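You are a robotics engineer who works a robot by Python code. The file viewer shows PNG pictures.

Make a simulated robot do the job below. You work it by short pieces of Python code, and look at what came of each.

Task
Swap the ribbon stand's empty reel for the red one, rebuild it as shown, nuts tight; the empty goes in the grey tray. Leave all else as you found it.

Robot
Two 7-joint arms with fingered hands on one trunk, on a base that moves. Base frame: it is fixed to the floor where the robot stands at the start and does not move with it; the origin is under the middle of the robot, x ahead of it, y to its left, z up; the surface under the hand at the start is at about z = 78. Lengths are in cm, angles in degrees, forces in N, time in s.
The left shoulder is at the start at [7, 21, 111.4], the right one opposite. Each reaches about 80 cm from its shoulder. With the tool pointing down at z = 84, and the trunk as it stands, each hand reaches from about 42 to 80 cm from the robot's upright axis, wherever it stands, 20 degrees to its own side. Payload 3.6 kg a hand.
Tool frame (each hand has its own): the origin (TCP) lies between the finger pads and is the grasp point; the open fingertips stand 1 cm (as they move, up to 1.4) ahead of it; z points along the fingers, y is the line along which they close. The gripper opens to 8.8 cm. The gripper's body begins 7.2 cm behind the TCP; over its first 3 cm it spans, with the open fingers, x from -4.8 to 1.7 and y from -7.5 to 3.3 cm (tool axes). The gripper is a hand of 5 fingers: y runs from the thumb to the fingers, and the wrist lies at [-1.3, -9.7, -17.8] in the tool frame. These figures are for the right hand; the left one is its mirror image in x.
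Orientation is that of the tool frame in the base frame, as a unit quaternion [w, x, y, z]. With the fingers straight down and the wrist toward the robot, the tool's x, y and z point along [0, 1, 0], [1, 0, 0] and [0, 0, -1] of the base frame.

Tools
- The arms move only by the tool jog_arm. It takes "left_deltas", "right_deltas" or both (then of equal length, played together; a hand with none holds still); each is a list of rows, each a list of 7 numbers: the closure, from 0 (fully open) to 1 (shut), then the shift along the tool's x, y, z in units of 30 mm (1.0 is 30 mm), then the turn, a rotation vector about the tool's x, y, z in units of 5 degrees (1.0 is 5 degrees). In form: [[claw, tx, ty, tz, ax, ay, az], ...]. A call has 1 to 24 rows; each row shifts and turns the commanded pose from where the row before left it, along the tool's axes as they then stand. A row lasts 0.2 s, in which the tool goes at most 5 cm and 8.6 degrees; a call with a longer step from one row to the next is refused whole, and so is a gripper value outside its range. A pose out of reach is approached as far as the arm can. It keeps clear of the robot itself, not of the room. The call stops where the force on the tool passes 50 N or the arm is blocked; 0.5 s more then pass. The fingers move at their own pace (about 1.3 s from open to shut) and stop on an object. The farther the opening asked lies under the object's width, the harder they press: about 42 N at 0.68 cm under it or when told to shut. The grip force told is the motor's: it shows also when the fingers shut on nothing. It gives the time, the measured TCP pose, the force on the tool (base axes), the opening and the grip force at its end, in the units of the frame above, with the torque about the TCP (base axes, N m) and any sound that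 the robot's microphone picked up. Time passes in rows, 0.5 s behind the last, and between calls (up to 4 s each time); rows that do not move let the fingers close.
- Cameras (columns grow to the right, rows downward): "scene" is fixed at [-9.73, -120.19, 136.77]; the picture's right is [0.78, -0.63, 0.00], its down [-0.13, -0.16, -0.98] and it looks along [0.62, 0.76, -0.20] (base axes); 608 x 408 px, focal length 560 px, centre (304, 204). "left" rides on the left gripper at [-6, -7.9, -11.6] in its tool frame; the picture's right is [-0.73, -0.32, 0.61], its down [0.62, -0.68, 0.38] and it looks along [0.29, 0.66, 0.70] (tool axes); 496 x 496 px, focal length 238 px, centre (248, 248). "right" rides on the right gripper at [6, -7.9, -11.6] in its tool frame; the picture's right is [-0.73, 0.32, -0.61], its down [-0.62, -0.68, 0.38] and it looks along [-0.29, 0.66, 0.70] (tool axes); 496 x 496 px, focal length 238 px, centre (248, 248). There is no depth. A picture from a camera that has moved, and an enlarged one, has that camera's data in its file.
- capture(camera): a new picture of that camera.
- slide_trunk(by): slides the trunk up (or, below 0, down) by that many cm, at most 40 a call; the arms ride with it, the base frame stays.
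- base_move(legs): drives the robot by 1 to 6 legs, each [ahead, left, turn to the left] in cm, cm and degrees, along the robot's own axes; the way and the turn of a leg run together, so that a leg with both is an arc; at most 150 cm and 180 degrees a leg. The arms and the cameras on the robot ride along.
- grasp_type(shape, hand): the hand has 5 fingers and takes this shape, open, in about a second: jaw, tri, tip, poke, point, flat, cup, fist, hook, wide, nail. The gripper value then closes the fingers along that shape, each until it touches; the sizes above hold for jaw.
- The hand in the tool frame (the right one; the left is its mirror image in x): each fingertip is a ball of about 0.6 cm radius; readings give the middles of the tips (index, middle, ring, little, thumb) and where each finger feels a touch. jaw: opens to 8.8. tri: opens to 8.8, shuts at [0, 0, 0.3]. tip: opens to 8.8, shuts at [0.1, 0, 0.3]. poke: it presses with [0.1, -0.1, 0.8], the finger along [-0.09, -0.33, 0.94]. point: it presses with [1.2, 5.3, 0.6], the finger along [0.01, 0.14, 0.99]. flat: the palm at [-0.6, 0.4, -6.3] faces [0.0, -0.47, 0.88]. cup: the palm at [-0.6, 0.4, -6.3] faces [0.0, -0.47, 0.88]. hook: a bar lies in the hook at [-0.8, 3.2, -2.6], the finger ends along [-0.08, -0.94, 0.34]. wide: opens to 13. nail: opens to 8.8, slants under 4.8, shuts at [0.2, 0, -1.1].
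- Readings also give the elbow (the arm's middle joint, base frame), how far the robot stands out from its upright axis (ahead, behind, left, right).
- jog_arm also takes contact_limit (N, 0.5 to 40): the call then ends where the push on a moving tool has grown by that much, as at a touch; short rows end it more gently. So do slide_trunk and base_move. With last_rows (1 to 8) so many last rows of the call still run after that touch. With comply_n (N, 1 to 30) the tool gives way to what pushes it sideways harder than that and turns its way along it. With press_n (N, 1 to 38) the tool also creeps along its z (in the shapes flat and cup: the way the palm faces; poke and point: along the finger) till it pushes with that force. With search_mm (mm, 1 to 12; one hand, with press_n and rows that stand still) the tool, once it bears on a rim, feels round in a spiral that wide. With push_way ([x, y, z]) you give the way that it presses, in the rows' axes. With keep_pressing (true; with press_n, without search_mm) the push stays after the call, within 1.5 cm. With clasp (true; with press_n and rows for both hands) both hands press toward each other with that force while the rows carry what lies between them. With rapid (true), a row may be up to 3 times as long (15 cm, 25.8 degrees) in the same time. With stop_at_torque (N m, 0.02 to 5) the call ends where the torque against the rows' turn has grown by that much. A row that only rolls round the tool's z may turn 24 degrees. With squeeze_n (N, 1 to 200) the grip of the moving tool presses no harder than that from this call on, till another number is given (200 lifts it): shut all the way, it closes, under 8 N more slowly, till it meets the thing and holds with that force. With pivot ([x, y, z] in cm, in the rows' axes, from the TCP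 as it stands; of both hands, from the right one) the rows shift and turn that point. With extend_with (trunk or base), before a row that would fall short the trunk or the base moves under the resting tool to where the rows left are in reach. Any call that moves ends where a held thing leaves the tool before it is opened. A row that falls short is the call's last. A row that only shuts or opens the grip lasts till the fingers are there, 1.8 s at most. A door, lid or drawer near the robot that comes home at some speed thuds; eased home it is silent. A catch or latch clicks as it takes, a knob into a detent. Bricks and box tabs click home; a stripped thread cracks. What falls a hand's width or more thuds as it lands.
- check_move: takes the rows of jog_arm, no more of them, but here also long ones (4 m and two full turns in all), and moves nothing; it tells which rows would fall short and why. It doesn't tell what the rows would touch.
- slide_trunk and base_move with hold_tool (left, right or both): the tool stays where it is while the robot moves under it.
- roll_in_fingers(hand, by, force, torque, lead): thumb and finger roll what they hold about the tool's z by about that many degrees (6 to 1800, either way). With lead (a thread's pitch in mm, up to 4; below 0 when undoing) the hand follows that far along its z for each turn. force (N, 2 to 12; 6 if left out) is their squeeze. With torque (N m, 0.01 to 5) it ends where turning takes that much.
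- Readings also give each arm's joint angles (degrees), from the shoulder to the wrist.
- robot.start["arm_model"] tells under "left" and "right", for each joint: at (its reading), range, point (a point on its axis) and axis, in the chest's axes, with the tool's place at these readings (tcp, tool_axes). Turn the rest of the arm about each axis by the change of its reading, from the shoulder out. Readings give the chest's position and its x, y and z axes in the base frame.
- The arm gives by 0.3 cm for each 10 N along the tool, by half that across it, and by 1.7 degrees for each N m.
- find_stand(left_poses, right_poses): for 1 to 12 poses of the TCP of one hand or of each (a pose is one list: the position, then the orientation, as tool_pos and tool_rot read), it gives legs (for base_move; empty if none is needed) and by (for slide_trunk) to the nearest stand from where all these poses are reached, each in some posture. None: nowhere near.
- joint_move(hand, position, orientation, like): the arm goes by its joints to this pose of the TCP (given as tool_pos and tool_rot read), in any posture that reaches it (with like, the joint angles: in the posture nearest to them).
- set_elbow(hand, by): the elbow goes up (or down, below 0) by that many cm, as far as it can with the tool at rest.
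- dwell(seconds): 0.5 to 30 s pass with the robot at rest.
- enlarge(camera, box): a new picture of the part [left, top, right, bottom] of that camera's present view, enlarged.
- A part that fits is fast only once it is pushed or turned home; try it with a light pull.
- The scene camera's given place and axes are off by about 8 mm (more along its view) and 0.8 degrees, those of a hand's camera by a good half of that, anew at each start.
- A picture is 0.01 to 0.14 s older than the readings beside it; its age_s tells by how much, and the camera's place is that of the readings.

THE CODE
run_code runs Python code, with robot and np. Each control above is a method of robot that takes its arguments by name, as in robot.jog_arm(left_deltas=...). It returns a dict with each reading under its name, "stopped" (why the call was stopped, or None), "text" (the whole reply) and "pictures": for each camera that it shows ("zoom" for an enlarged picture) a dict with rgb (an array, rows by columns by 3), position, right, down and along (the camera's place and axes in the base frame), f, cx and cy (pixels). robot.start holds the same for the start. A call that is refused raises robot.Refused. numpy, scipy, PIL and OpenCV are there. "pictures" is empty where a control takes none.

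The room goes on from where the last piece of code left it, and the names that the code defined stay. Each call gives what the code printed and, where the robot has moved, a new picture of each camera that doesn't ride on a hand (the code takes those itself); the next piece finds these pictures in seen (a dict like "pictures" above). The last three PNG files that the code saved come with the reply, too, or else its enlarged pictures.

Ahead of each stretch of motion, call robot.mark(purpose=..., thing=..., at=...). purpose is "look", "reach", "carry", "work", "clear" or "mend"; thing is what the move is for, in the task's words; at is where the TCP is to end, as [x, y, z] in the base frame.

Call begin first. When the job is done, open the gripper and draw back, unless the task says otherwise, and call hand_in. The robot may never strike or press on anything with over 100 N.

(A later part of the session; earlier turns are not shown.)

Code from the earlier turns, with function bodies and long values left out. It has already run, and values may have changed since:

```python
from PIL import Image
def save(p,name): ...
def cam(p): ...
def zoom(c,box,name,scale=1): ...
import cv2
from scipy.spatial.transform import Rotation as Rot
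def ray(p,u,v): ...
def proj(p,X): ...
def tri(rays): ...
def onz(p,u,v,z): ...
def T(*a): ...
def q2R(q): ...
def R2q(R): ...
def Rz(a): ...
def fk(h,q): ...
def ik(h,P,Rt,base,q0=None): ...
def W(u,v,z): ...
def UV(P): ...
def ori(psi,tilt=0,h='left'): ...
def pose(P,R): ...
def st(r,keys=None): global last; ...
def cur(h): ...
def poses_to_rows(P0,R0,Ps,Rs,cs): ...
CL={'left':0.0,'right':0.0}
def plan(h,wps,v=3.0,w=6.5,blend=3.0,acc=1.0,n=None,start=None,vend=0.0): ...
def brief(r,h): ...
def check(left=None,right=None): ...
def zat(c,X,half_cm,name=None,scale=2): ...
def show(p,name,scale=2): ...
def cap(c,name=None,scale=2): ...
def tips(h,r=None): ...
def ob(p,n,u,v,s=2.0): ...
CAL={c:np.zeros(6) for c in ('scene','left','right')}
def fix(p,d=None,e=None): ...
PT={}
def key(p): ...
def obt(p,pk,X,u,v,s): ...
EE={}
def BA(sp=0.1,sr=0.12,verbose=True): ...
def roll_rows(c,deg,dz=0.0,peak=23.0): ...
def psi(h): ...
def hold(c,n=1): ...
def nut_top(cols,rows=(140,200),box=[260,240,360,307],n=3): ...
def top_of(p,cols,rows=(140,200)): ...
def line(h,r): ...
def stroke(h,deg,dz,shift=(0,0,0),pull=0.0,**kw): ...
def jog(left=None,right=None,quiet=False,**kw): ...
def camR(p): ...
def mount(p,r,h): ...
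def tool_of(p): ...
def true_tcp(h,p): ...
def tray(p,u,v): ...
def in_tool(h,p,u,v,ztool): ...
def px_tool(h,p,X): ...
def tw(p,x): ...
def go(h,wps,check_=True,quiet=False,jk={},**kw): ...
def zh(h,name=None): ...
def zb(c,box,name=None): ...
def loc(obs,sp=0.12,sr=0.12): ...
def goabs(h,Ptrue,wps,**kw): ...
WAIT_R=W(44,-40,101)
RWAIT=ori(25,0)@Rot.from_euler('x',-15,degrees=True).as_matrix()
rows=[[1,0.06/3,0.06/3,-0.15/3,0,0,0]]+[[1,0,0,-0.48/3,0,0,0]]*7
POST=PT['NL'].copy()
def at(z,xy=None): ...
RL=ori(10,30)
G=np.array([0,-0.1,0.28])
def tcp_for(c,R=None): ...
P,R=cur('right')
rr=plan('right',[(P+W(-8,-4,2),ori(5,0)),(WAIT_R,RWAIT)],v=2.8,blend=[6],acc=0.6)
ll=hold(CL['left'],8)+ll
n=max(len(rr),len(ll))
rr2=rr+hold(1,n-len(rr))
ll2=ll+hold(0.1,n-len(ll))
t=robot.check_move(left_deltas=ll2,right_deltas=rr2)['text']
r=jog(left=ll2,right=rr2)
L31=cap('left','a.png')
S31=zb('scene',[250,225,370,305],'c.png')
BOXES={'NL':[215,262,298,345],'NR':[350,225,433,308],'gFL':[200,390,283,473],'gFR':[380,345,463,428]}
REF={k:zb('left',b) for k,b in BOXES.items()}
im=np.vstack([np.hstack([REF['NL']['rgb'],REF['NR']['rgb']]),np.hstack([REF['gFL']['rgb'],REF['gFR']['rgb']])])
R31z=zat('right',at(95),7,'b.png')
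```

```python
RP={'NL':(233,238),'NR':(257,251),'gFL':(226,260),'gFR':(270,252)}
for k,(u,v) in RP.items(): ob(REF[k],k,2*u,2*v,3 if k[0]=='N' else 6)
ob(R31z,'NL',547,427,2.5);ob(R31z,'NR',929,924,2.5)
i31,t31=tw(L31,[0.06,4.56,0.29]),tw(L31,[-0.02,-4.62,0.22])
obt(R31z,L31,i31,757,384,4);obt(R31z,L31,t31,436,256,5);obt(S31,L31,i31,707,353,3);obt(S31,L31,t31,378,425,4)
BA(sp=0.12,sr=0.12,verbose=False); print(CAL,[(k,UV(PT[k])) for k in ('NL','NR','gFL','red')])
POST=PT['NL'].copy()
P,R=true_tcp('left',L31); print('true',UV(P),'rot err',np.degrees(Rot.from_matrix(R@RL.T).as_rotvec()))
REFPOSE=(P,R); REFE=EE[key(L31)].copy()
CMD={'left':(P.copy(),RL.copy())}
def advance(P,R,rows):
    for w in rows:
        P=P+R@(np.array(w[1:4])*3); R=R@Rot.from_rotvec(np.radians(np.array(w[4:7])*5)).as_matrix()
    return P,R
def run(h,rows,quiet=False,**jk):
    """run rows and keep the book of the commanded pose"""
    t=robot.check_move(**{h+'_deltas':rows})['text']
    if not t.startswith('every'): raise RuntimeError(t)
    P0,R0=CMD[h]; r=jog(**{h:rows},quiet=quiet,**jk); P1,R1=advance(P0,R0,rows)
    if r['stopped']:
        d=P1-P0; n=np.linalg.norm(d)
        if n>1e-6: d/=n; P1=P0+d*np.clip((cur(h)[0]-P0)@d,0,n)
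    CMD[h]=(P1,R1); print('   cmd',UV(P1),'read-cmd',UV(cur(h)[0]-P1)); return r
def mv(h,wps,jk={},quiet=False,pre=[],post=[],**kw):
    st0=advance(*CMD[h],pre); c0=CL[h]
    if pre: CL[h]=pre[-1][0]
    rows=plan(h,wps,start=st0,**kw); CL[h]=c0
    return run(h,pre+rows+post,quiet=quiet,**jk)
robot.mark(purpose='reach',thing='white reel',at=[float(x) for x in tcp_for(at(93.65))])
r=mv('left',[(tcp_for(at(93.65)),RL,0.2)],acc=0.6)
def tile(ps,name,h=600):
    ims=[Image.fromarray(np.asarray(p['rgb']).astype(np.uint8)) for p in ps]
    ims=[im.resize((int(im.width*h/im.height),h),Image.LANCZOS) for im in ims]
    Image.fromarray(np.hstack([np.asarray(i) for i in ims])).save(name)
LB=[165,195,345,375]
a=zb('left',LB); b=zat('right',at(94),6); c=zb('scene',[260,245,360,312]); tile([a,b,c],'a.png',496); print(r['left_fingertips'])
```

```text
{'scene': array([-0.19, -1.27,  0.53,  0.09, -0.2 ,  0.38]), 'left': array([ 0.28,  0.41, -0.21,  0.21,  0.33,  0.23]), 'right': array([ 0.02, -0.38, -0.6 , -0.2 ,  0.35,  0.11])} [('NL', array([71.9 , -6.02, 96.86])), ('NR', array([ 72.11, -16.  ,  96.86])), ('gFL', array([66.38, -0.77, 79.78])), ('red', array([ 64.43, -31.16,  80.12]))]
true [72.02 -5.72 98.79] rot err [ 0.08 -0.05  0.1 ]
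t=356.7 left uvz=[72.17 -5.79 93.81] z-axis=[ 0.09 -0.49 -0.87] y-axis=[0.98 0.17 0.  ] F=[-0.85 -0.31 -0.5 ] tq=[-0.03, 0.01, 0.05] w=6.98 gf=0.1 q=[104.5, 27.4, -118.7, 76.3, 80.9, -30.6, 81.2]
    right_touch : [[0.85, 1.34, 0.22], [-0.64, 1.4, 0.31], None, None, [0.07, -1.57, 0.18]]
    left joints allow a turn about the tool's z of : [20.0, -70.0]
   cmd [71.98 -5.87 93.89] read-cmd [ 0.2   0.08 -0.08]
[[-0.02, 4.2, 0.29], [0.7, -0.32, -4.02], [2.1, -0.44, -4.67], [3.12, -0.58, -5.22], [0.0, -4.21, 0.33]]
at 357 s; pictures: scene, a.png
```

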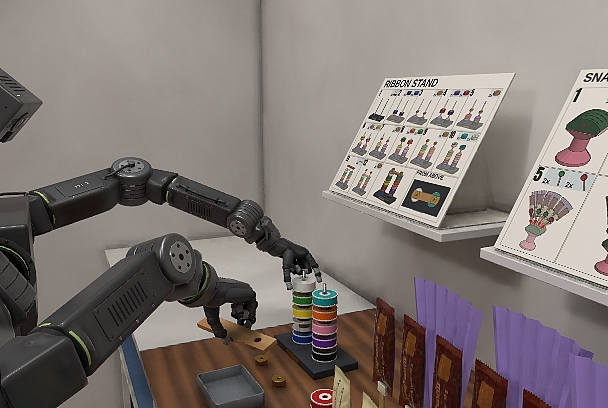

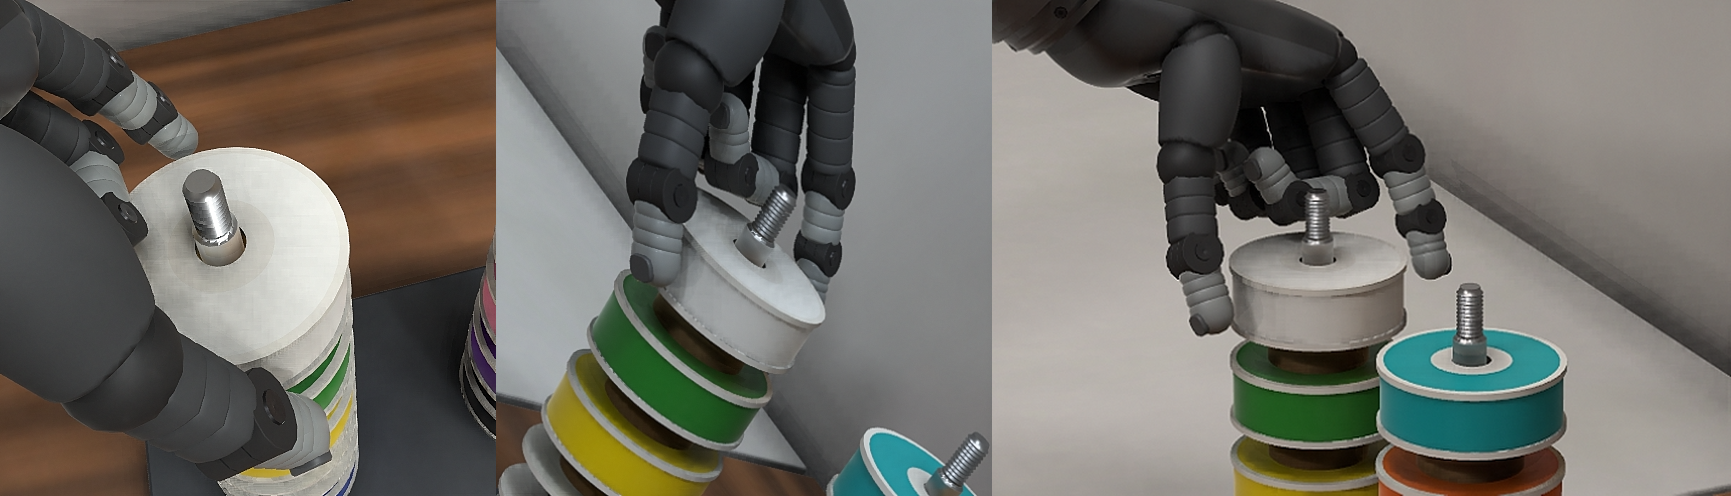

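```python
print('stud px',px_tool('left',a,RL.T@(PT['NL']-CMD['left'][0]))/2)
r=run('left',hold(1)+hold(1,2),squeeze_n=8); print(r['left_fingertips'])
W_ON=zb('left',LB); W_ON_CMD=CMD['left']
robot.mark(purpose='carry',thing='white reel',at=[float(x) for x in tcp_for(at(79.1,(58,-3)))])
P,R=CMD['left']
r=mv('left',[(P+[0,0,5.2],R)],v=0.5,acc=0.3,jk=dict(contact_limit=4))
W_UP=zb('left',LB); b=zat('right',at(97),6); c=zb('scene',[260,230,360,297]); tile([W_ON,W_UP],'a.png',700); tile([b,c],'b.png',496); print(r['left_fingertips'])
```

```text
stud px [201.73 175.71]
t=358.8 left uvz=[72.17 -5.8  93.81] z-axis=[ 0.09 -0.49 -0.87] y-axis=[0.98 0.18 0.  ] F=[ 0.37  0.6  -0.1 ] tq=[-0.01, -0.02, 0.0] w=4.83 gf=8.1 q=[104.5, 27.4, -118.7, 76.3, 80.9, -30.6, 81.2]
    left_mean force : [-0.09, -0.01, 0.11]
    left_touch : [[0.0, 2.48, 0.29], None, None, None, [0.05, -2.89, 0.36]]
    right_mean force : [0.06, 0.13, -0.1]
    right_touch : [[0.76, 1.46, 0.34], [-0.73, 1.51, 0.36], None, None, [0.0, -1.7, 0.13]]
    left joints allow a turn about the tool's z of : [20.0, -70.0]
   cmd [71.98 -5.87 93.89] read-cmd [ 0.19  0.06 -0.08]
[[-0.03, 2.81, 0.37], [0.73, -0.33, -4.87], [2.08, -0.44, -5.21], [3.16, -0.45, -5.79], [-0.03, -3.37, 0.24]]
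t=361.7 left uvz=[71.97 -5.97 98.79] z-axis=[ 0.09 -0.49 -0.87] y-axis=[0.98 0.18 0.  ] F=[ 1.02 -0.37  0.2 ] tq=[-0.04, -0.01, 0.01] w=4.83 gf=8.0 q=[108.9, 28.2, -116.5, 76.7, 86.8, -35.2, 76.5]
    left_touch : [[-0.05, 2.48, 0.33], None, None, None, [0.06, -2.76, 0.32]]
    right_touch : [[0.72, 1.43, 0.33], [-0.71, 1.35, 0.26], None, None, [0.07, -1.67, 0.26]]
    left joints allow a turn about the tool's z of : [80.0, -70.0]
   cmd [71.98 -5.87 99.09] read-cmd [-0.01 -0.11 -0.3 ]
[[0.01, 2.94, 0.27], [0.63, -0.16, -4.87], [2.03, -0.39, -5.37], [3.05, -0.36, -5.84], [-0.03, -3.37, 0.24]]
at 362 s; pictures: scene, a.png, b.png
```

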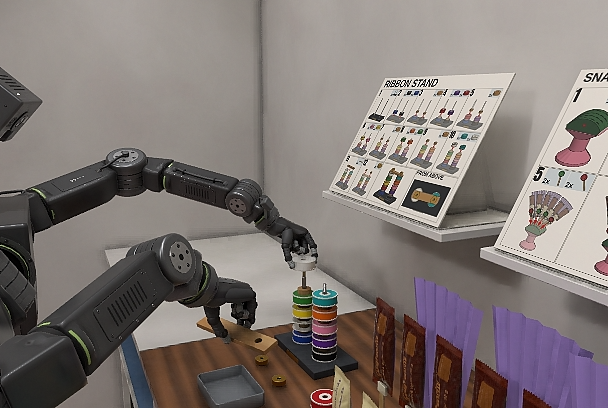

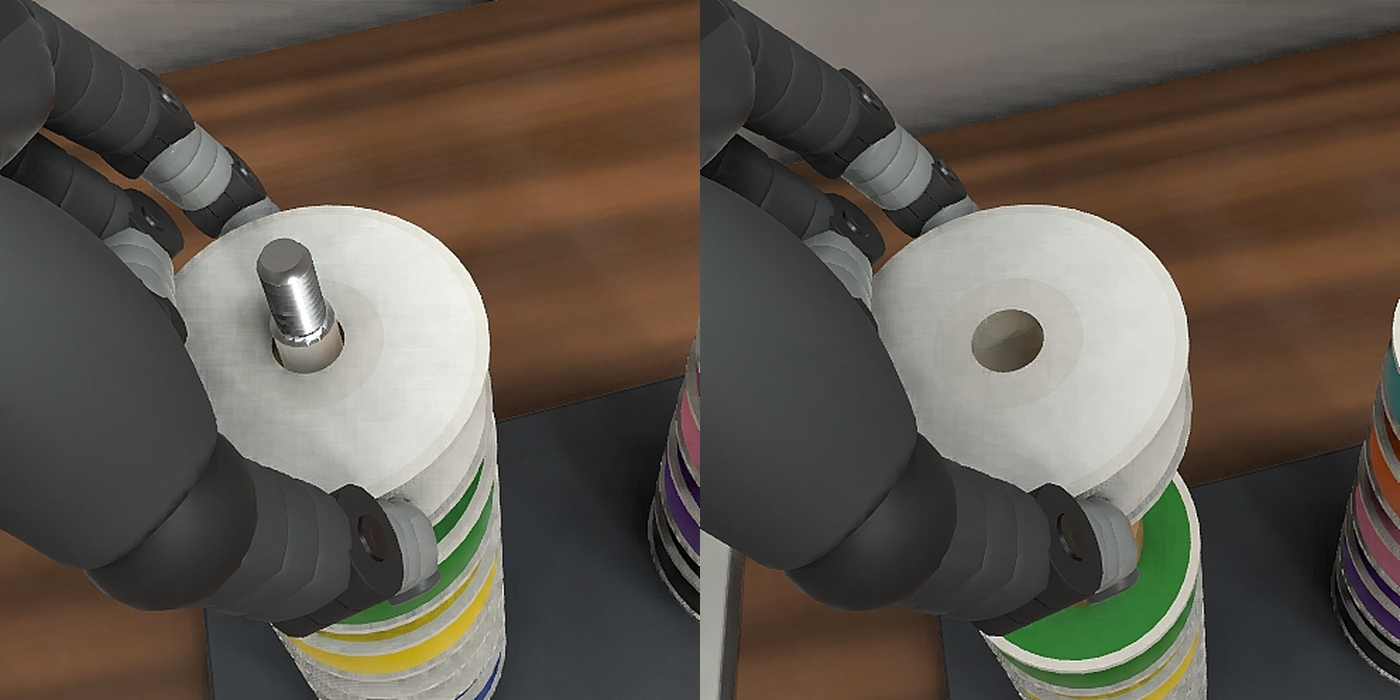

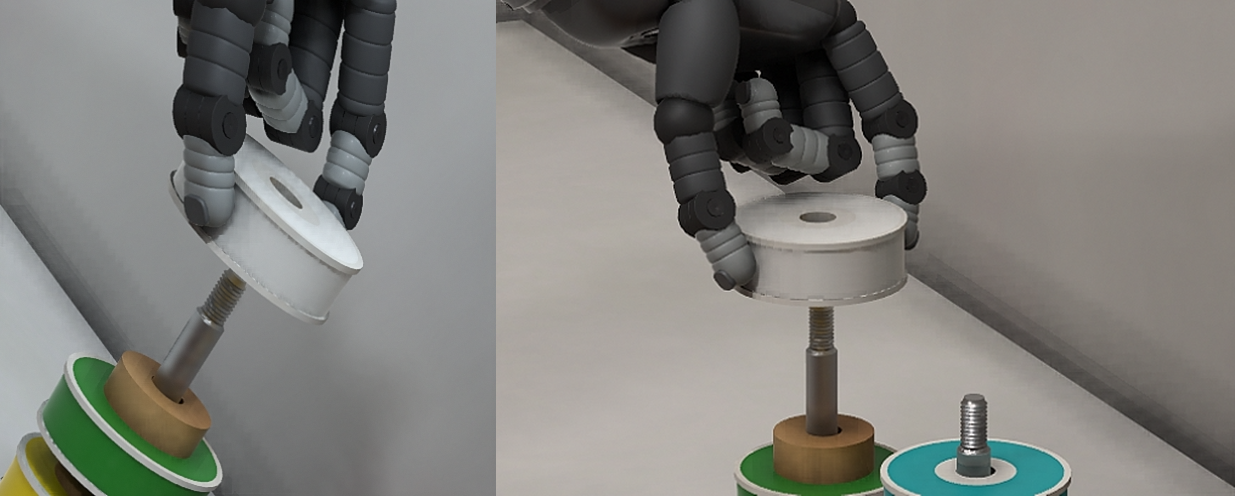

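```python
SP={'white':(57.5,-3.0),'green':(57.5,4.5),'yellow':(71,4.5)}
ON=W_ON_CMD[0].copy()      # commanded TCP with a reel on the post
def offs(xy,z):
    p=ON-POST+W(xy[0],xy[1],0); p[2]=z; return p
def onp(z):
    p=ON.copy(); p[2]=z; return p
r=mv('left',[(offs((62,-4),99.1),),(offs(SP['white'],92),),(offs(SP['white'],80.3),)],v=2.6,blend=[5,4],acc=0.55,post=[[1,*(RL.T@[0,0,-d]/3),0,0,0] for d in (0.4,0.3,0.18)]+hold(1,3))
a=zb('left',LB); b=zat('right',W(57.5,-3,79),6); tile([a,b],'a.png',496)
```

```text
t=366.7 left uvz=[57.56 -2.84 79.38] z-axis=[ 0.09 -0.49 -0.87] y-axis=[0.98 0.17 0.  ] F=[-0.15 -0.24 -0.3 ] tq=[0.02, -0.01, -0.03] w=4.92 gf=8.2 q=[88.1, 45.5, -119.6, 108.8, 23.3, -37.3, 124.4]
    left_mean force : [0.17, 0.05, -0.02]
    left_touch : [[0.02, 2.35, 0.21], None, None, None, [-0.1, -2.78, 0.33]]
    right_mean force : [-0.01, -0.24, -0.36]
    right_touch : [[0.73, 1.4, 0.33], [-0.66, 1.35, 0.38], None, None, [0.08, -1.67, 0.17]]
    left joints allow a turn about the tool's z of : [140.0, -150.0]
   cmd [57.57 -2.84 79.42] read-cmd [-0.01  0.   -0.04]
at 367 s; pictures: scene, a.png
```

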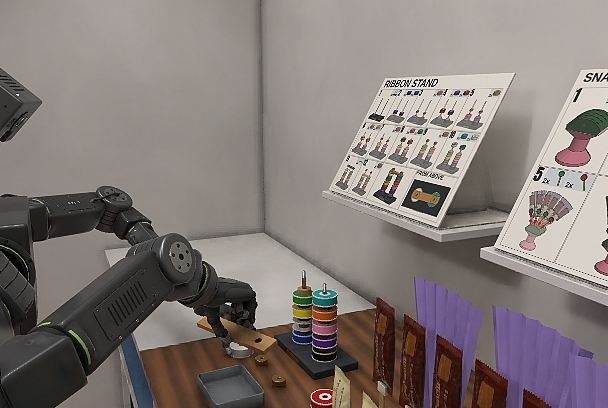

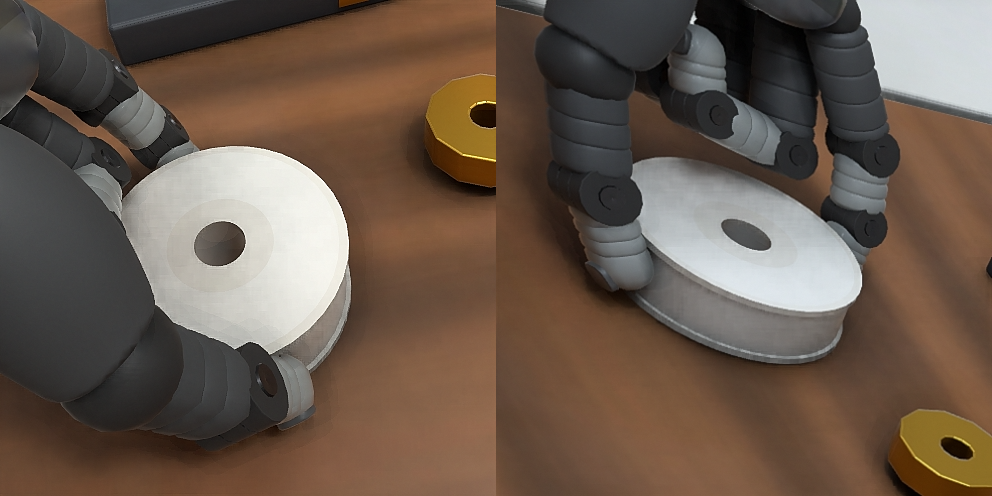

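```python
def dn(d,c=1): return [c,*[float(x) for x in RL.T@[0,0,-d]/3],0,0,0]
r=run('left',[dn(0.08)]*7,contact_limit=1.5)
W_PARK=CMD['left']; a=zb('left',LB)
robot.mark(purpose='clear',thing='white reel',at=[float(x) for x in offs(SP['white'],86)])
r=run('left',hold(0.2),quiet=True); W_OPEN=zb('left',LB)
robot.mark(purpose='reach',thing='green reel with its spacer',at=[float(x) for x in onp(90.7)])
r=mv('left',[(offs(SP['white'],90),),(offs((61,-4),100.5),),(REFPOSE[0],)],v=3.0,blend=[4,5],acc=0.7)
def autoloc(keys=('NR','gFL','gFR','NL'),show_=False):
    obs=[];ps=[]
    for k in keys:
        p=zb('left',BOXES[k]); u,v=RP[k]; hs={'NL':32,'NR':70}.get(k,90)
        def g(im): 
            im=cv2.GaussianBlur(np.asarray(im).astype(np.float32),(0,0),1.5); return im
        t=g(REF[k]['rgb'])[v-hs:v+hs+1,u-hs:u+hs+1]
        m=cv2.matchTemplate(g(p['rgb']),t,cv2.TM_CCOEFF_NORMED); _,sc,_,(x,y)=cv2.minMaxLoc(m)
        if sc>0.8: obs.append((p,k,2*(x+hs),2*(y+hs),2 if k[0]=='N' else 3))
        print(k,(x+hs-u,y+hs-v),round(sc,2),end='; '); ps.append(p)
    print()
    # same fit on the reference pixels removes the common bias
    P,R=loc(obs); 
    ek=EE[key(L31)].copy(); P0,R0=loc([(REF[o[1]],o[1],2*RP[o[1]][0],2*RP[o[1]][1],o[4]) for o in obs]); EE[key(L31)]=ek
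    Pt=P-P0+REFPOSE[0]; print('true',UV(Pt),'true-cmd',UV(Pt-CMD['left'][0])); return Pt
Pt=autoloc(('NR','gFL','gFR'))
b=zb('left',LB); tile([a,W_OPEN,b],'a.png',496)
```

```text
STOPPED: stopped in row 4 (left hand): the force on the tool changed by as much as was asked; the commanded pose now lies on the row's line, as far along as the tool got
t=367.9 left uvz=[57.46 -2.87 79.28] z-axis=[ 0.09 -0.49 -0.87] y-axis=[ 0.99  0.17 -0.  ] F=[ 0.17  0.14 -1.5 ] tq=[-0.02, 0.01, 0.0] w=4.92 gf=8.0 q=[87.9, 45.5, -119.5, 108.7, 23.3, -37.2, 124.3]
    left_touch : [[0.02, 2.49, 0.33], None, None, None, [-0.14, -2.92, 0.29]]
    right_touch : [[0.78, 1.45, 0.29], [-0.68, 1.39, 0.29], None, None, [0.06, -1.53, 0.22]]
    left joints allow a turn about the tool's z of : [140.0, -150.0]
    stopped in row 4 (left hand) : the force on the tool changed by as much as was asked; the commanded pose now lies on the row's line, as far along as the tool got
   cmd [57.57 -2.84 79.28] read-cmd [-0.11 -0.02  0.  ]
   cmd [57.57 -2.84 79.28] read-cmd [-0.11 -0.02 -0.01]
t=373.2 left uvz=[72.11 -5.8  98.76] z-axis=[ 0.08 -0.49 -0.87] y-axis=[ 0.99  0.17 -0.  ] F=[-1.11  0.34 -0.4 ] tq=[0.0, -0.01, 0.01] w=6.95 gf=0.1 q=[108.2, 28.3, -115.3, 76.1, 87.1, -36.0, 75.3]
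    right_touch : [[0.66, 1.43, 0.21], [-0.79, 1.37, 0.26], None, None, [0.03, -1.53, 0.24]]
    left joints allow a turn about the tool's z of : [80.0, -70.0]
   cmd [72.02 -5.72 98.79] read-cmd [ 0.1  -0.08 -0.03]
NR (-4, 2) 0.99; gFL (-4, 4) 1.0; gFR (-4, 0) 1.0; 
loc [72.13 -5.84 98.68] e [-0.   -0.11 -0.08] [-0.04  0.05  0.  ] res [-0.  -0.1  0.6  0.  -0.3  0.3]
loc [72.04 -5.75 98.74] e [ 0.15 -0.05  0.06] [-0.02  0.05  0.07] res [-0.1 -0.5  0.8  0.3 -0.5  0.6]
true [72.1  -5.81 98.73] true-cmd [ 0.08 -0.09 -0.06]
at 373 s; pictures: scene, a.png
```

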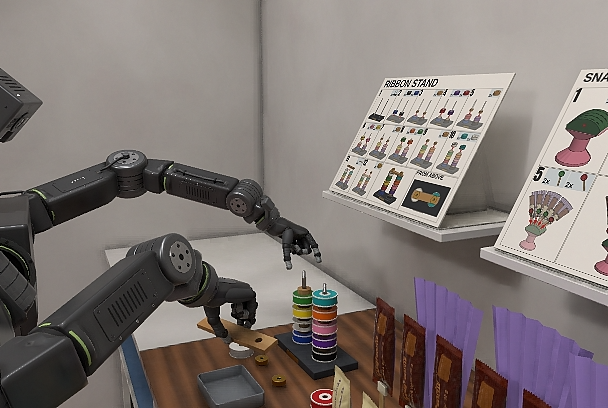

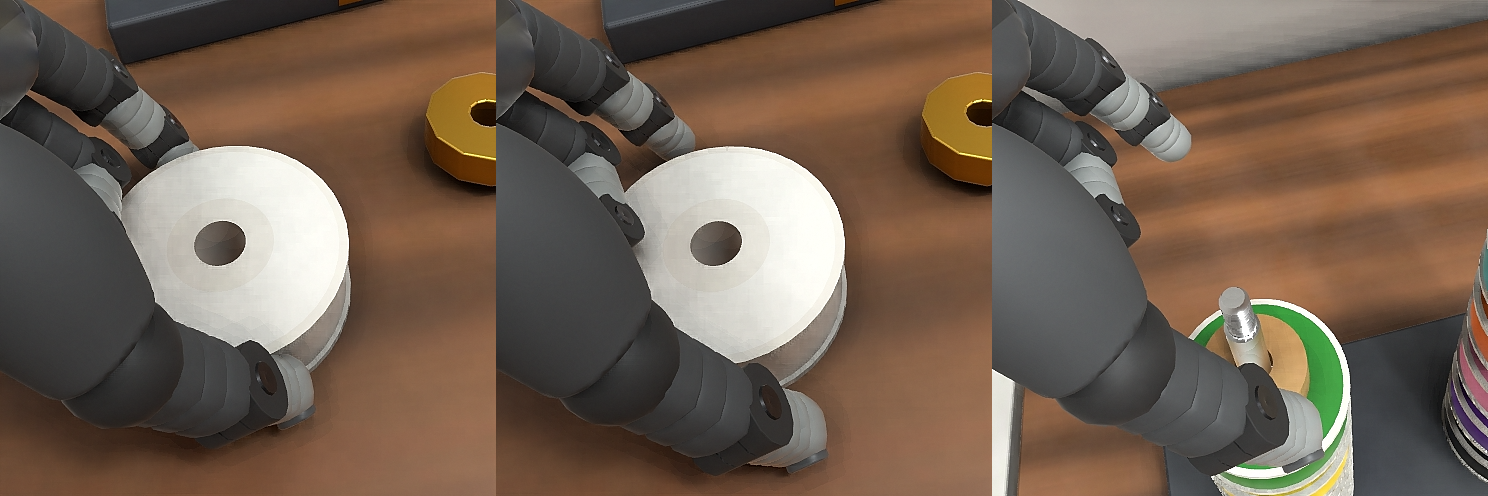

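```python
P,R=REFPOSE
for nm,(u1,v1),(u2,v2) in (('DIP',(636,90),(514,272)),('PIP',(706,147),(601,260))):
    X,e=tri([ray(fix(R31z,None,EE[key(R31z)]),u1/2,v1/2),ray(fix(S31),u2/2,v2/2)]); print(nm,R.T@(X-P),e, 'rel pinch, table axes',UV(X-(P+R@G)))
c=zb('scene',[260,230,360,297]); b=zat('right',at(96),7); tile([b,c],'a.png',600)
print('spacer top z',[ (z,proj(fix(c),at(z)).round(1)) for z in (92.55,91.35)])
```

```text
DIP [ 0.13  0.14 -2.65] [0.05 0.05] rel pinch, table axes [-0.04  1.6   2.48]
PIP [ 0.37  2.71 -2.51] [0.01 0.01] rel pinch, table axes [2.47 2.18 2.23]
spacer top z [(92.55, array([268.4, 354.8])), (91.35, array([268.6, 384.6]))]
at 373 s; pictures: a.png
```

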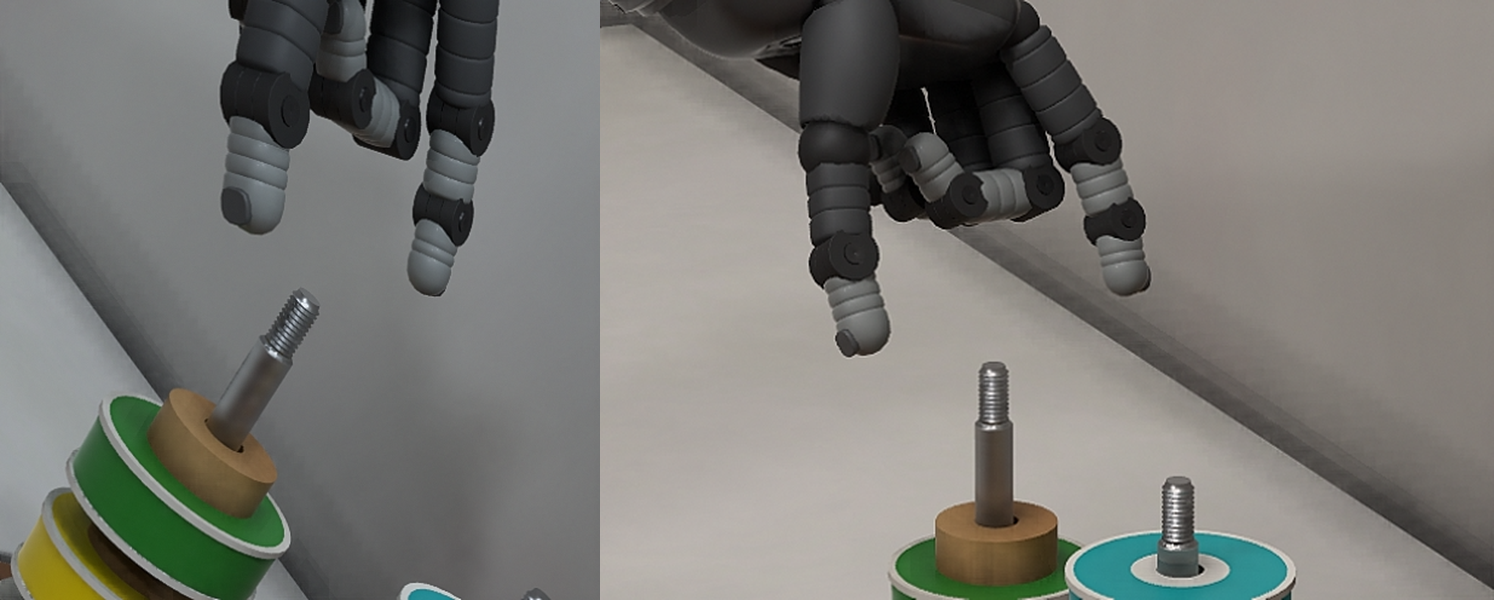

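```python
G=np.array([0,-0.2,0.3]); RL30=RL.copy()
AX=ON+RL30@G - W(0.04,-0.05,0)      # where the pinch centre is commanded when on the post
RL=ori(10,38)
def pin(z,xy=None,R=None):
    p=AX.copy() if xy is None else AX-POST+W(xy[0],xy[1],0)
    p[2]=z; return p-(RL if R is None else R)@G
robot.mark(purpose='reach',thing='green reel with its spacer',at=[float(x) for x in pin(90.73)])
r=mv('left',[(pin(94.5),RL,0.2),(pin(90.73),RL,0.2)],acc=0.6,post=hold(0.2,1))
a=zb('left',LB); b=zat('right',at(92),6); c=zb('scene',[260,255,360,322]); tile([a,b,c],'a.png',496)
assert np.linalg.norm(r['left_wrist_force'])<3
r=run('left',hold(1)+hold(1,2),squeeze_n=8); print(r['left_fingertips'])
G_ON=zb('left',LB)
robot.mark(purpose='carry',thing='green reel with its spacer',at=[float(x) for x in pin(79.35,SP['green'])])
r=mv('left',[(pin(99.2),RL)],v=0.5,acc=0.3,jk=dict(contact_limit=4))
G_UP=zb('left',LB); b=zat('right',at(98),6); c=zb('scene',[260,230,360,297]); tile([G_ON,G_UP],'b.png',600); tile([b,c],'c.png',496); G_UPf=cap('left')
```

```text
t=375.2 left uvz=[71.87 -5.95 91.03] z-axis=[ 0.11 -0.6  -0.79] y-axis=[ 0.99  0.17 -0.  ] F=[-0.14  0.58  0.  ] tq=[-0.01, 0.03, 0.0] w=6.95 gf=0.0 q=[99.6, 30.3, -118.5, 77.4, 75.6, -21.2, 87.1]
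    right_touch : [[0.76, 1.44, 0.38], [-0.84, 1.37, 0.39], None, None, [-0.01, -1.61, 0.26]]
    left joints allow a turn about the tool's z of : [10.0, -80.0]
   cmd [71.93 -5.78 90.97] read-cmd [-0.06 -0.17  0.06]
t=377.3 left uvz=[71.99 -5.71 90.91] z-axis=[ 0.11 -0.6  -0.79] y-axis=[0.98 0.17 0.  ] F=[ 1.4  -0.68  0.7 ] tq=[0.01, -0.01, -0.06] w=4.76 gf=8.6 q=[99.7, 30.3, -118.5, 77.3, 75.6, -21.2, 87.1]
    left_mean force : [0.85, -0.33, 0.17]
    left_touch : [[0.11, 2.53, 0.31], None, None, None, [0.03, -2.77, 0.26]]
    right_mean force : [-0.06, 0.01, -0.1]
    right_touch : [[0.8, 1.35, 0.25], [-0.77, 1.42, 0.27], None, None, [0.03, -1.57, 0.25]]
    left joints allow a turn about the tool's z of : [10.0, -80.0]
   cmd [71.93 -5.78 90.97] read-cmd [ 0.06  0.07 -0.06]
[[0.05, 2.76, 0.29], [0.66, -0.25, -4.72], [2.17, -0.54, -5.21], [2.95, -0.69, -5.76], [-0.04, -3.35, 0.28]]
t=381.6 left uvz=[71.87 -5.75 99.62] z-axis=[ 0.11 -0.6  -0.79] y-axis=[0.98 0.17 0.  ] F=[ 0.73 -0.44 -1.  ] tq=[0.0, 0.03, -0.01] w=4.82 gf=8.4 q=[106.3, 32.2, -113.6, 78.8, 86.7, -29.8, 77.6]
    left_touch : [[-0.02, 2.36, 0.31], None, None, None, [-0.13, -2.92, 0.26]]
    right_touch : [[0.74, 1.43, 0.34], [-0.79, 1.38, 0.36], None, None, [0.13, -1.56, 0.23]]
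    left joints allow a turn about the tool's z of : [20.0, -70.0]
   cmd [71.93 -5.78 99.44] read-cmd [-0.07  0.03  0.18]
at 382 s; pictures: scene, a.png, b.png, c.png
```

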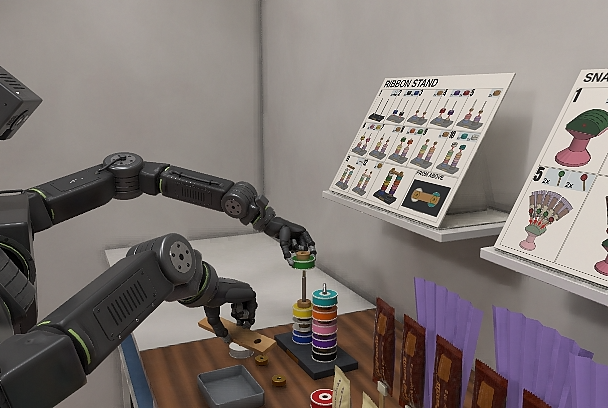

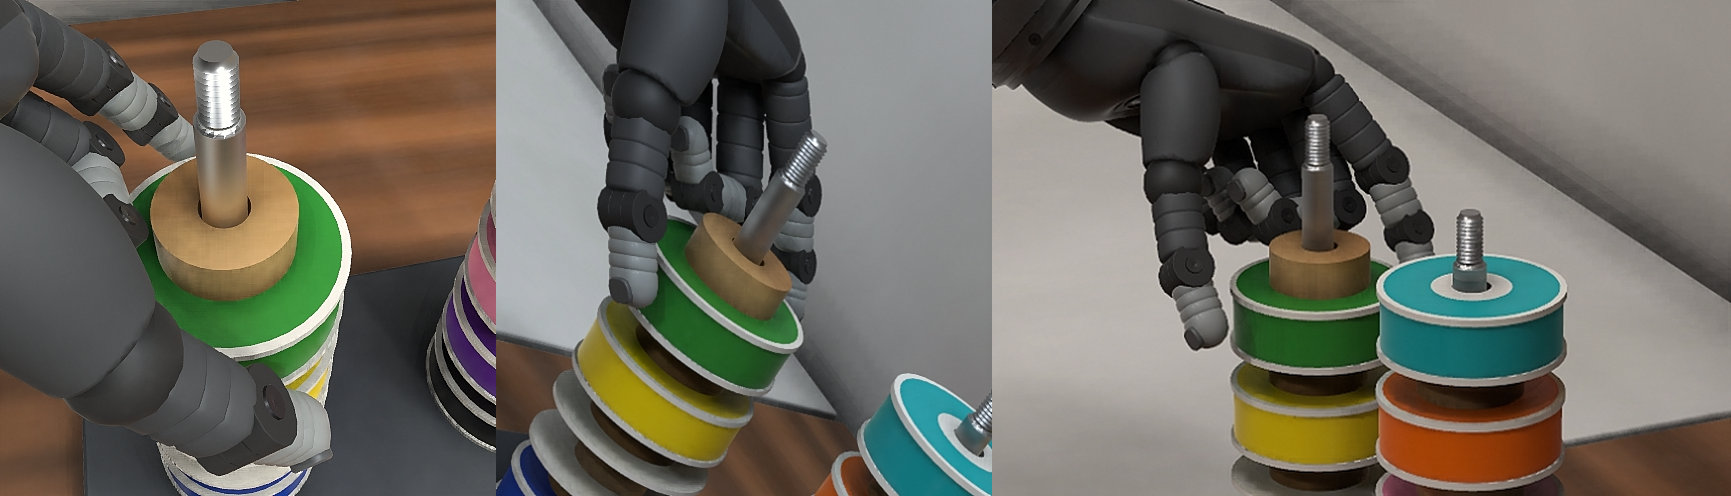

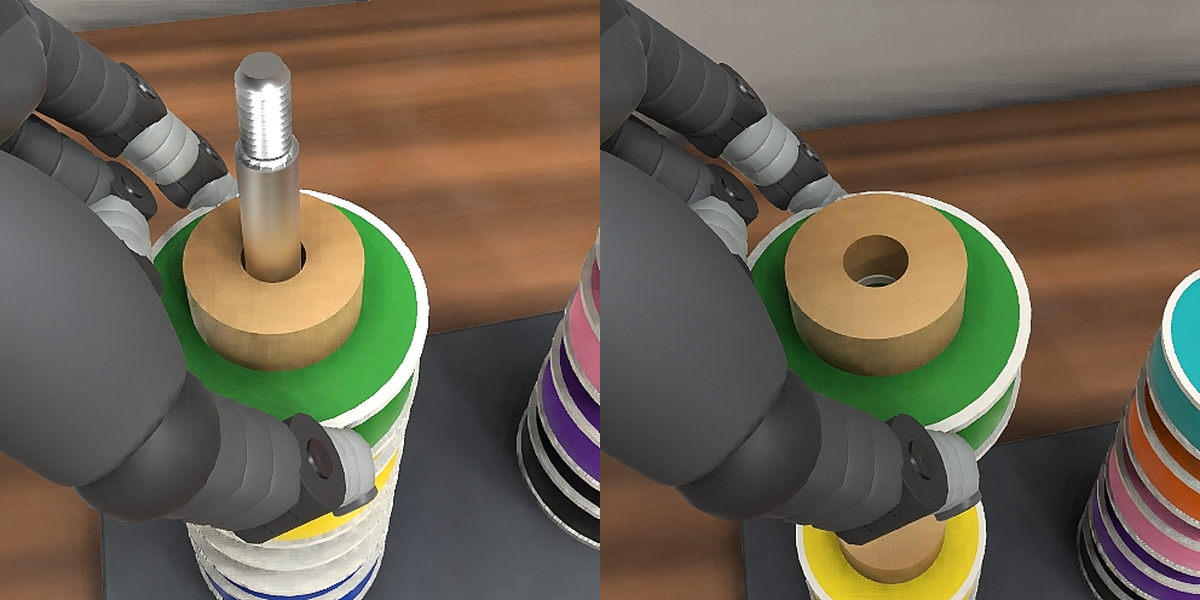

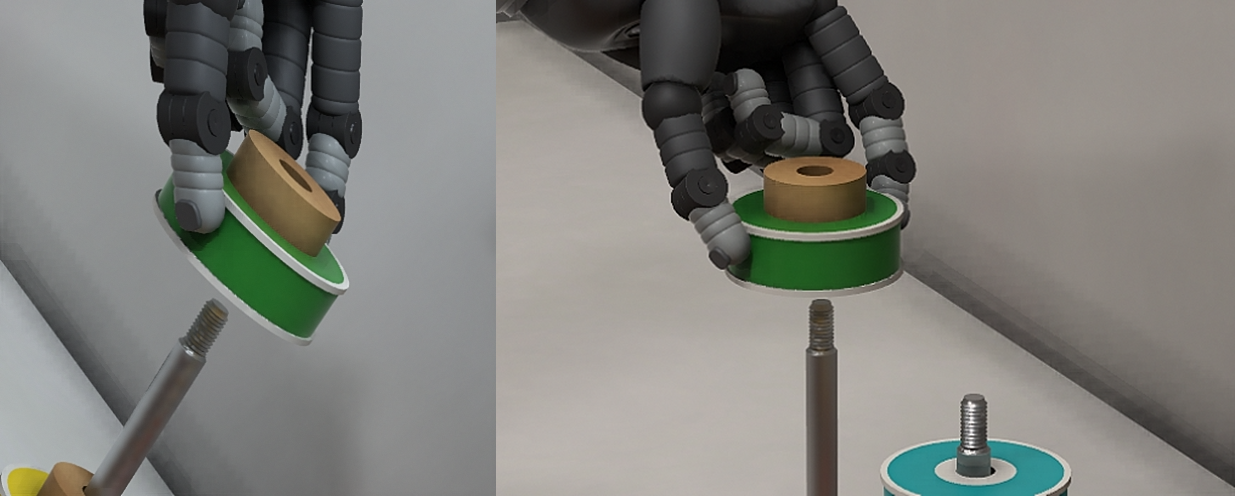

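```python
def dn(d,c=1): return [c,*[float(x) for x in RL.T@[0,0,-d]/3],0,0,0]
G_UPS=c; G_UPR=b; G_UP_CMD=CMD['left']
sp=SP['green']
r=mv('left',[(pin(99.2,(62,1.5)),),(pin(92,sp),),(pin(80.25,sp),)],v=2.6,blend=[5,4],acc=0.55,post=[dn(0.4),dn(0.3),dn(0.2)]+hold(1,3))
a=zb('left',LB); G_PARK=CMD['left']
print(r['left_mean force'])
tile([a,zat('right',W(*sp,79),6)],'a.png',496)
```

```text
t=387.2 left uvz=[57.56  4.78 79.62] z-axis=[ 0.11 -0.6  -0.79] y-axis=[0.98 0.17 0.  ] F=[ 0.17  0.14 -0.2 ] tq=[0.01, 0.01, 0.01] w=4.73 gf=7.8 q=[78.5, 60.4, -109.9, 105.9, 25.6, -21.1, 112.8]
    left_mean force : [0.02, -0.01, 0.37]
    left_touch : [[0.04, 2.51, 0.3], None, None, None, [0.0, -2.94, 0.33]]
    right_mean force : [-0.02, 0.4, -0.03]
    right_touch : [[0.66, 1.48, 0.29], [-0.77, 1.42, 0.34], None, None, [0.1, -1.63, 0.19]]
    left joints allow a turn about the tool's z of : [120.0, -150.0]
   cmd [57.53  4.74 79.59] read-cmd [0.03 0.04 0.03]
[0.02, -0.01, 0.37]
at 387 s; pictures: scene, a.png
```

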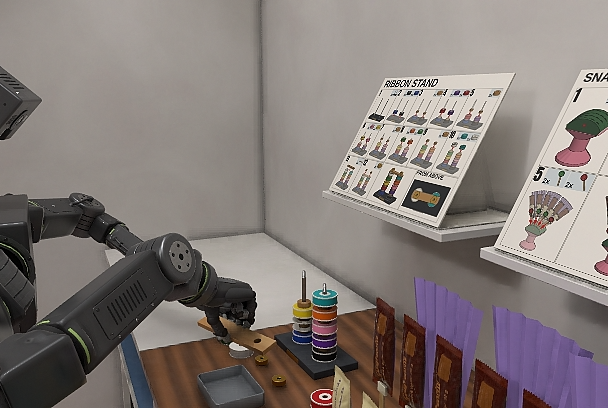

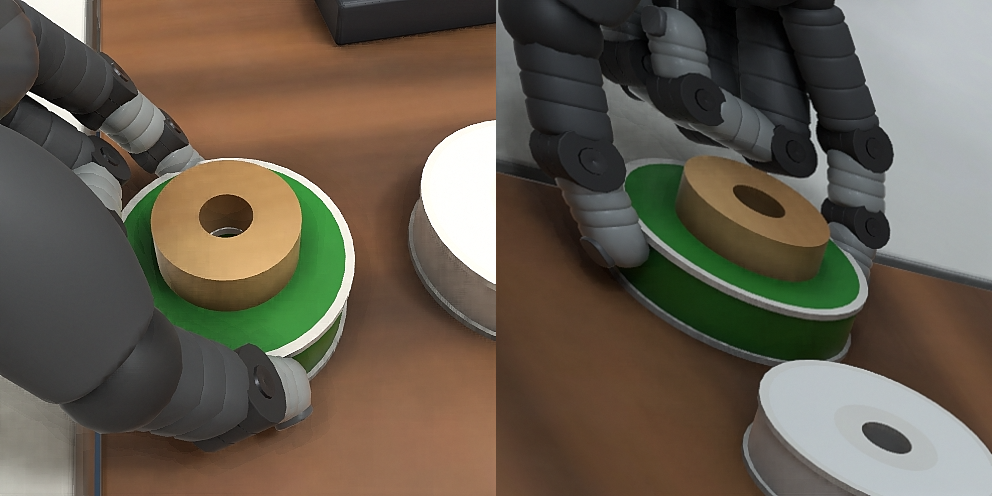

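```python
robot.mark(purpose='clear',thing='green reel with its spacer',at=[float(x) for x in pin(85,sp)])
r=run('left',hold(0.2),quiet=True); G_OPEN=zb('left',LB)
AX=AX+W(0.08,-0.04,0)
SIDE=W(-1.2,7,3.5)
robot.mark(purpose='reach',thing='yellow reel with its spacer',at=[float(x) for x in pin(87.53)])
P,R=CMD['left']
r=mv('left',[(P+[0,0,7],),(pin(87.53)+SIDE,),(pin(87.53),)],v=2.8,blend=[3,3],acc=0.6,post=hold(0.2,1))
a=zb('left',LB); b=zat('right',at(89),6); c=zb('scene',[260,270,360,337]); tile([G_OPEN,a,b,c],'a.png',420)
```

```text
cmd [57.53  4.74 79.59] read-cmd [-0.07 -0.11 -0.01]
t=392.1 left uvz=[71.99 -5.93 87.58] z-axis=[ 0.11 -0.6  -0.79] y-axis=[0.98 0.17 0.  ] F=[ 0.58  0.14 -0.2 ] tq=[0.01, -0.01, -0.02] w=7.17 gf=0.0 q=[95.5, 29.0, -119.2, 74.9, 69.9, -18.4, 91.3]
    right_touch : [[0.74, 1.36, 0.24], [-0.85, 1.34, 0.35], None, None, [0.15, -1.58, 0.2]]
    left joints allow a turn about the tool's z of : [80.0, -80.0]
   cmd [72.01 -5.82 87.77] read-cmd [-0.02 -0.11 -0.19]
at 392 s; pictures: scene, a.png
```

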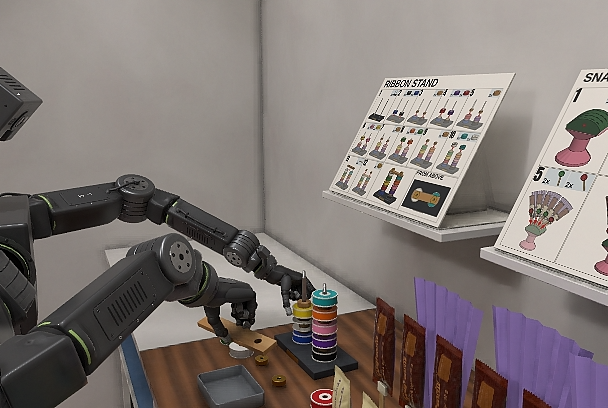

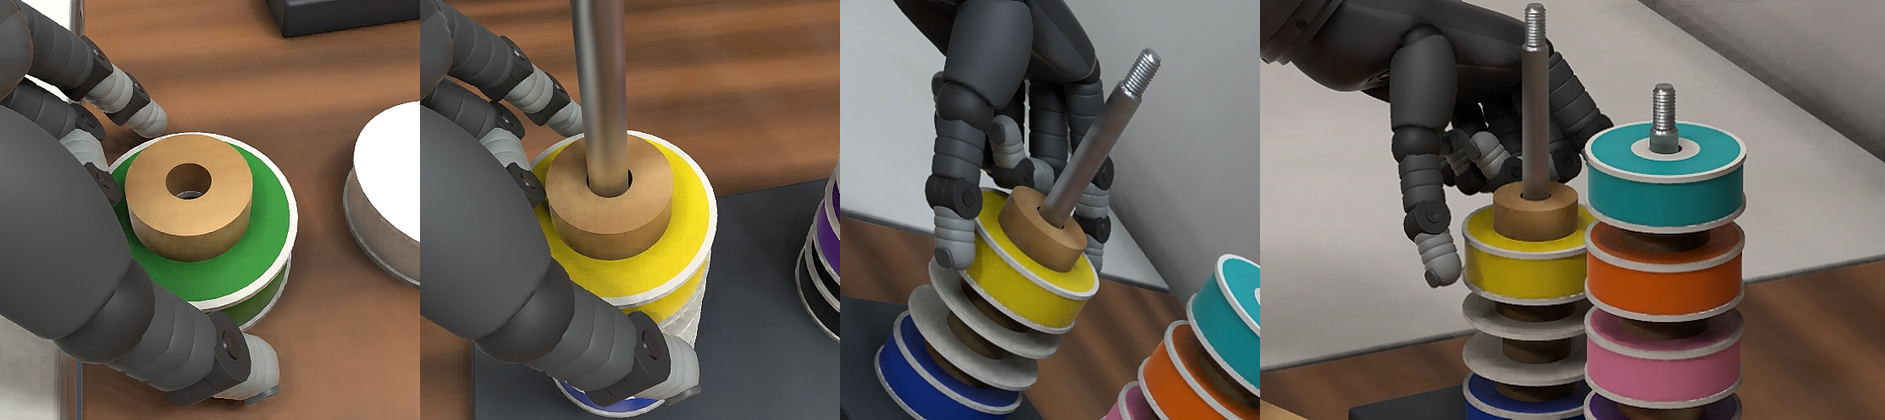

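```python
r=run('left',hold(1)+hold(1,2),squeeze_n=8,quiet=True); print(r['left_mean force'],r['left_touch'])
Y_ON=zb('left',LB); sp=SP['yellow']
robot.mark(purpose='carry',thing='yellow reel with its spacer',at=[float(x) for x in pin(79.35,sp)])
rows=plan('left',[(pin(99.2),RL)],v=0.6,acc=0.3,start=CMD['left']); print(len(rows))
r=run('left',rows,contact_limit=4); assert not r['stopped']
Y_UP=zb('left',LB); Y_UPR=zat('right',at(98),6); Y_UPS=zb('scene',[260,230,360,297]); Y_UPf=cap('left'); Y_UP_CMD=CMD['left']
tile([Y_ON,Y_UP,Y_UPR,Y_UPS],'a.png',420)
assert r['left_grip_width']>4
r=mv('left',[(pin(99.2,(71.2,2)),),(pin(92,sp),),(pin(80.25,sp),)],v=2.4,blend=[4,4],acc=0.55,post=[dn(0.4),dn(0.3),dn(0.2)]+hold(1,3))
a=zb('left',LB); Y_PARK=CMD['left']; print(r['left_mean force'])
tile([a,zat('right',W(*sp,79),6)],'b.png',420)
```

```text
cmd [72.01 -5.82 87.77] read-cmd [-0.02 -0.12 -0.19]
[0.06, 0.19, 0.02] [[-0.02, 2.55, 0.32], None, None, None, [-0.01, -2.77, 0.16]]
22
t=399.6 left uvz=[72.08 -6.12 99.38] z-axis=[ 0.11 -0.6  -0.79] y-axis=[0.98 0.17 0.  ] F=[ 0.22 -0.05 -0.3 ] tq=[0.03, -0.02, 0.01] w=4.8 gf=8.1 q=[108.0, 31.1, -116.1, 78.4, 88.7, -28.7, 77.7]
    left_touch : [[0.08, 2.47, 0.27], None, None, None, [-0.02, -2.79, 0.33]]
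    right_touch : [[0.61, 1.51, 0.31], [-0.69, 1.39, 0.29], None, None, [0.09, -1.52, 0.08]]
    left joints allow a turn about the tool's z of : [20.0, -70.0]
   cmd [72.01 -5.82 99.44] read-cmd [ 0.07 -0.3  -0.06]
t=404.1 left uvz=[71.18  4.61 79.41] z-axis=[ 0.11 -0.6  -0.79] y-axis=[0.98 0.17 0.  ] F=[-0.61 -0.46  0.1 ] tq=[0.02, 0.0, 0.01] w=4.79 gf=8.0 q=[82.0, 39.2, -112.1, 68.1, 96.6, -11.5, 49.7]
    left_mean force : [-0.12, -0.13, 0.13]
    left_touch : [[0.05, 2.51, 0.35], None, None, None, [0.0, -2.82, 0.31]]
    right_mean force : [0.16, 0.21, -0.09]
    right_touch : [[0.72, 1.44, 0.4], [-0.69, 1.45, 0.33], None, None, [0.08, -1.64, 0.16]]
    left joints allow a turn about the tool's z of : [0.0, 0.0]
   cmd [71.11  4.7  79.59] read-cmd [ 0.08 -0.09 -0.18]
[-0.12, -0.13, 0.13]
at 404 s; pictures: scene, a.png, b.png
```

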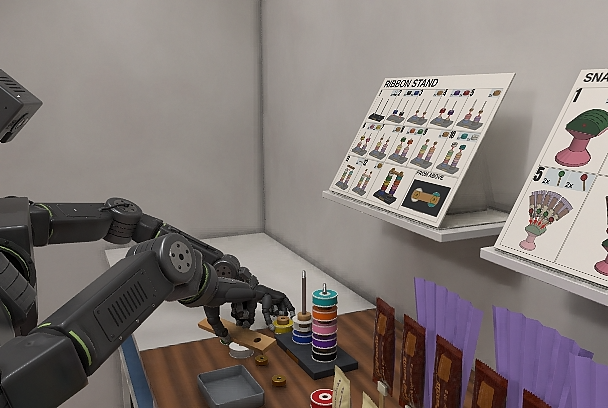

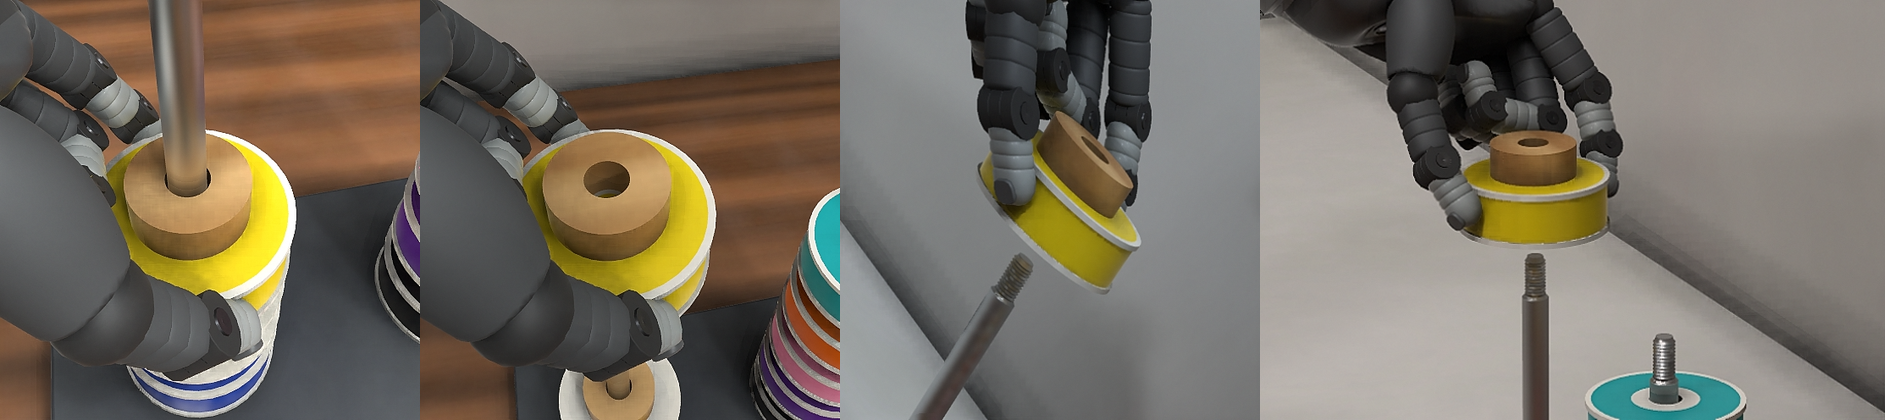

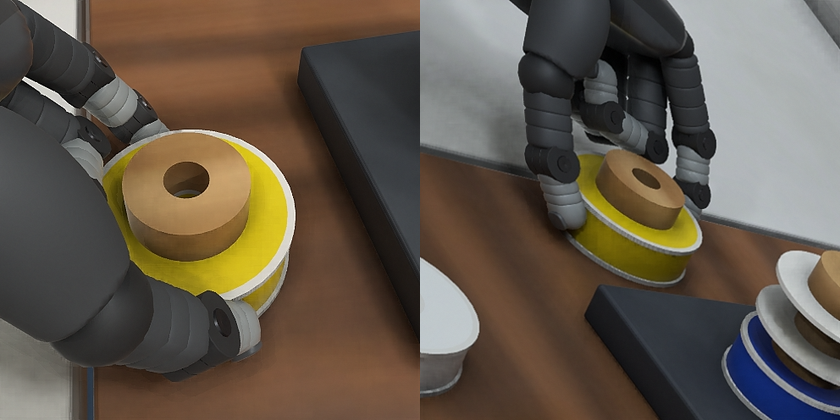

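```python
RT1=zb('right',[0,165,150,315],'a.png'); ST1=zb('scene',[185,352,269,408],'b.png')
print(cam(RT1)['position'])
```

```text
Traceback (most recent call last):
  File "code53", line 3, in <module>
    print(cam(RT1)['position'])
          ~~~^^^^^
  File "code1", line 6, in cam
    def cam(p): return {k:(np.round(v,3).tolist() if k!='rgb' else None) for k,v in p.items()}
                           ~~~~~~~~^^^^^
numpy._core._exceptions._UFuncNoLoopError: ufunc 'multiply' did not contain a loop with signature matching types (dtype('<U5'), dtype('float64')) -> None
at 404 s; pictures: a.png, b.png
```

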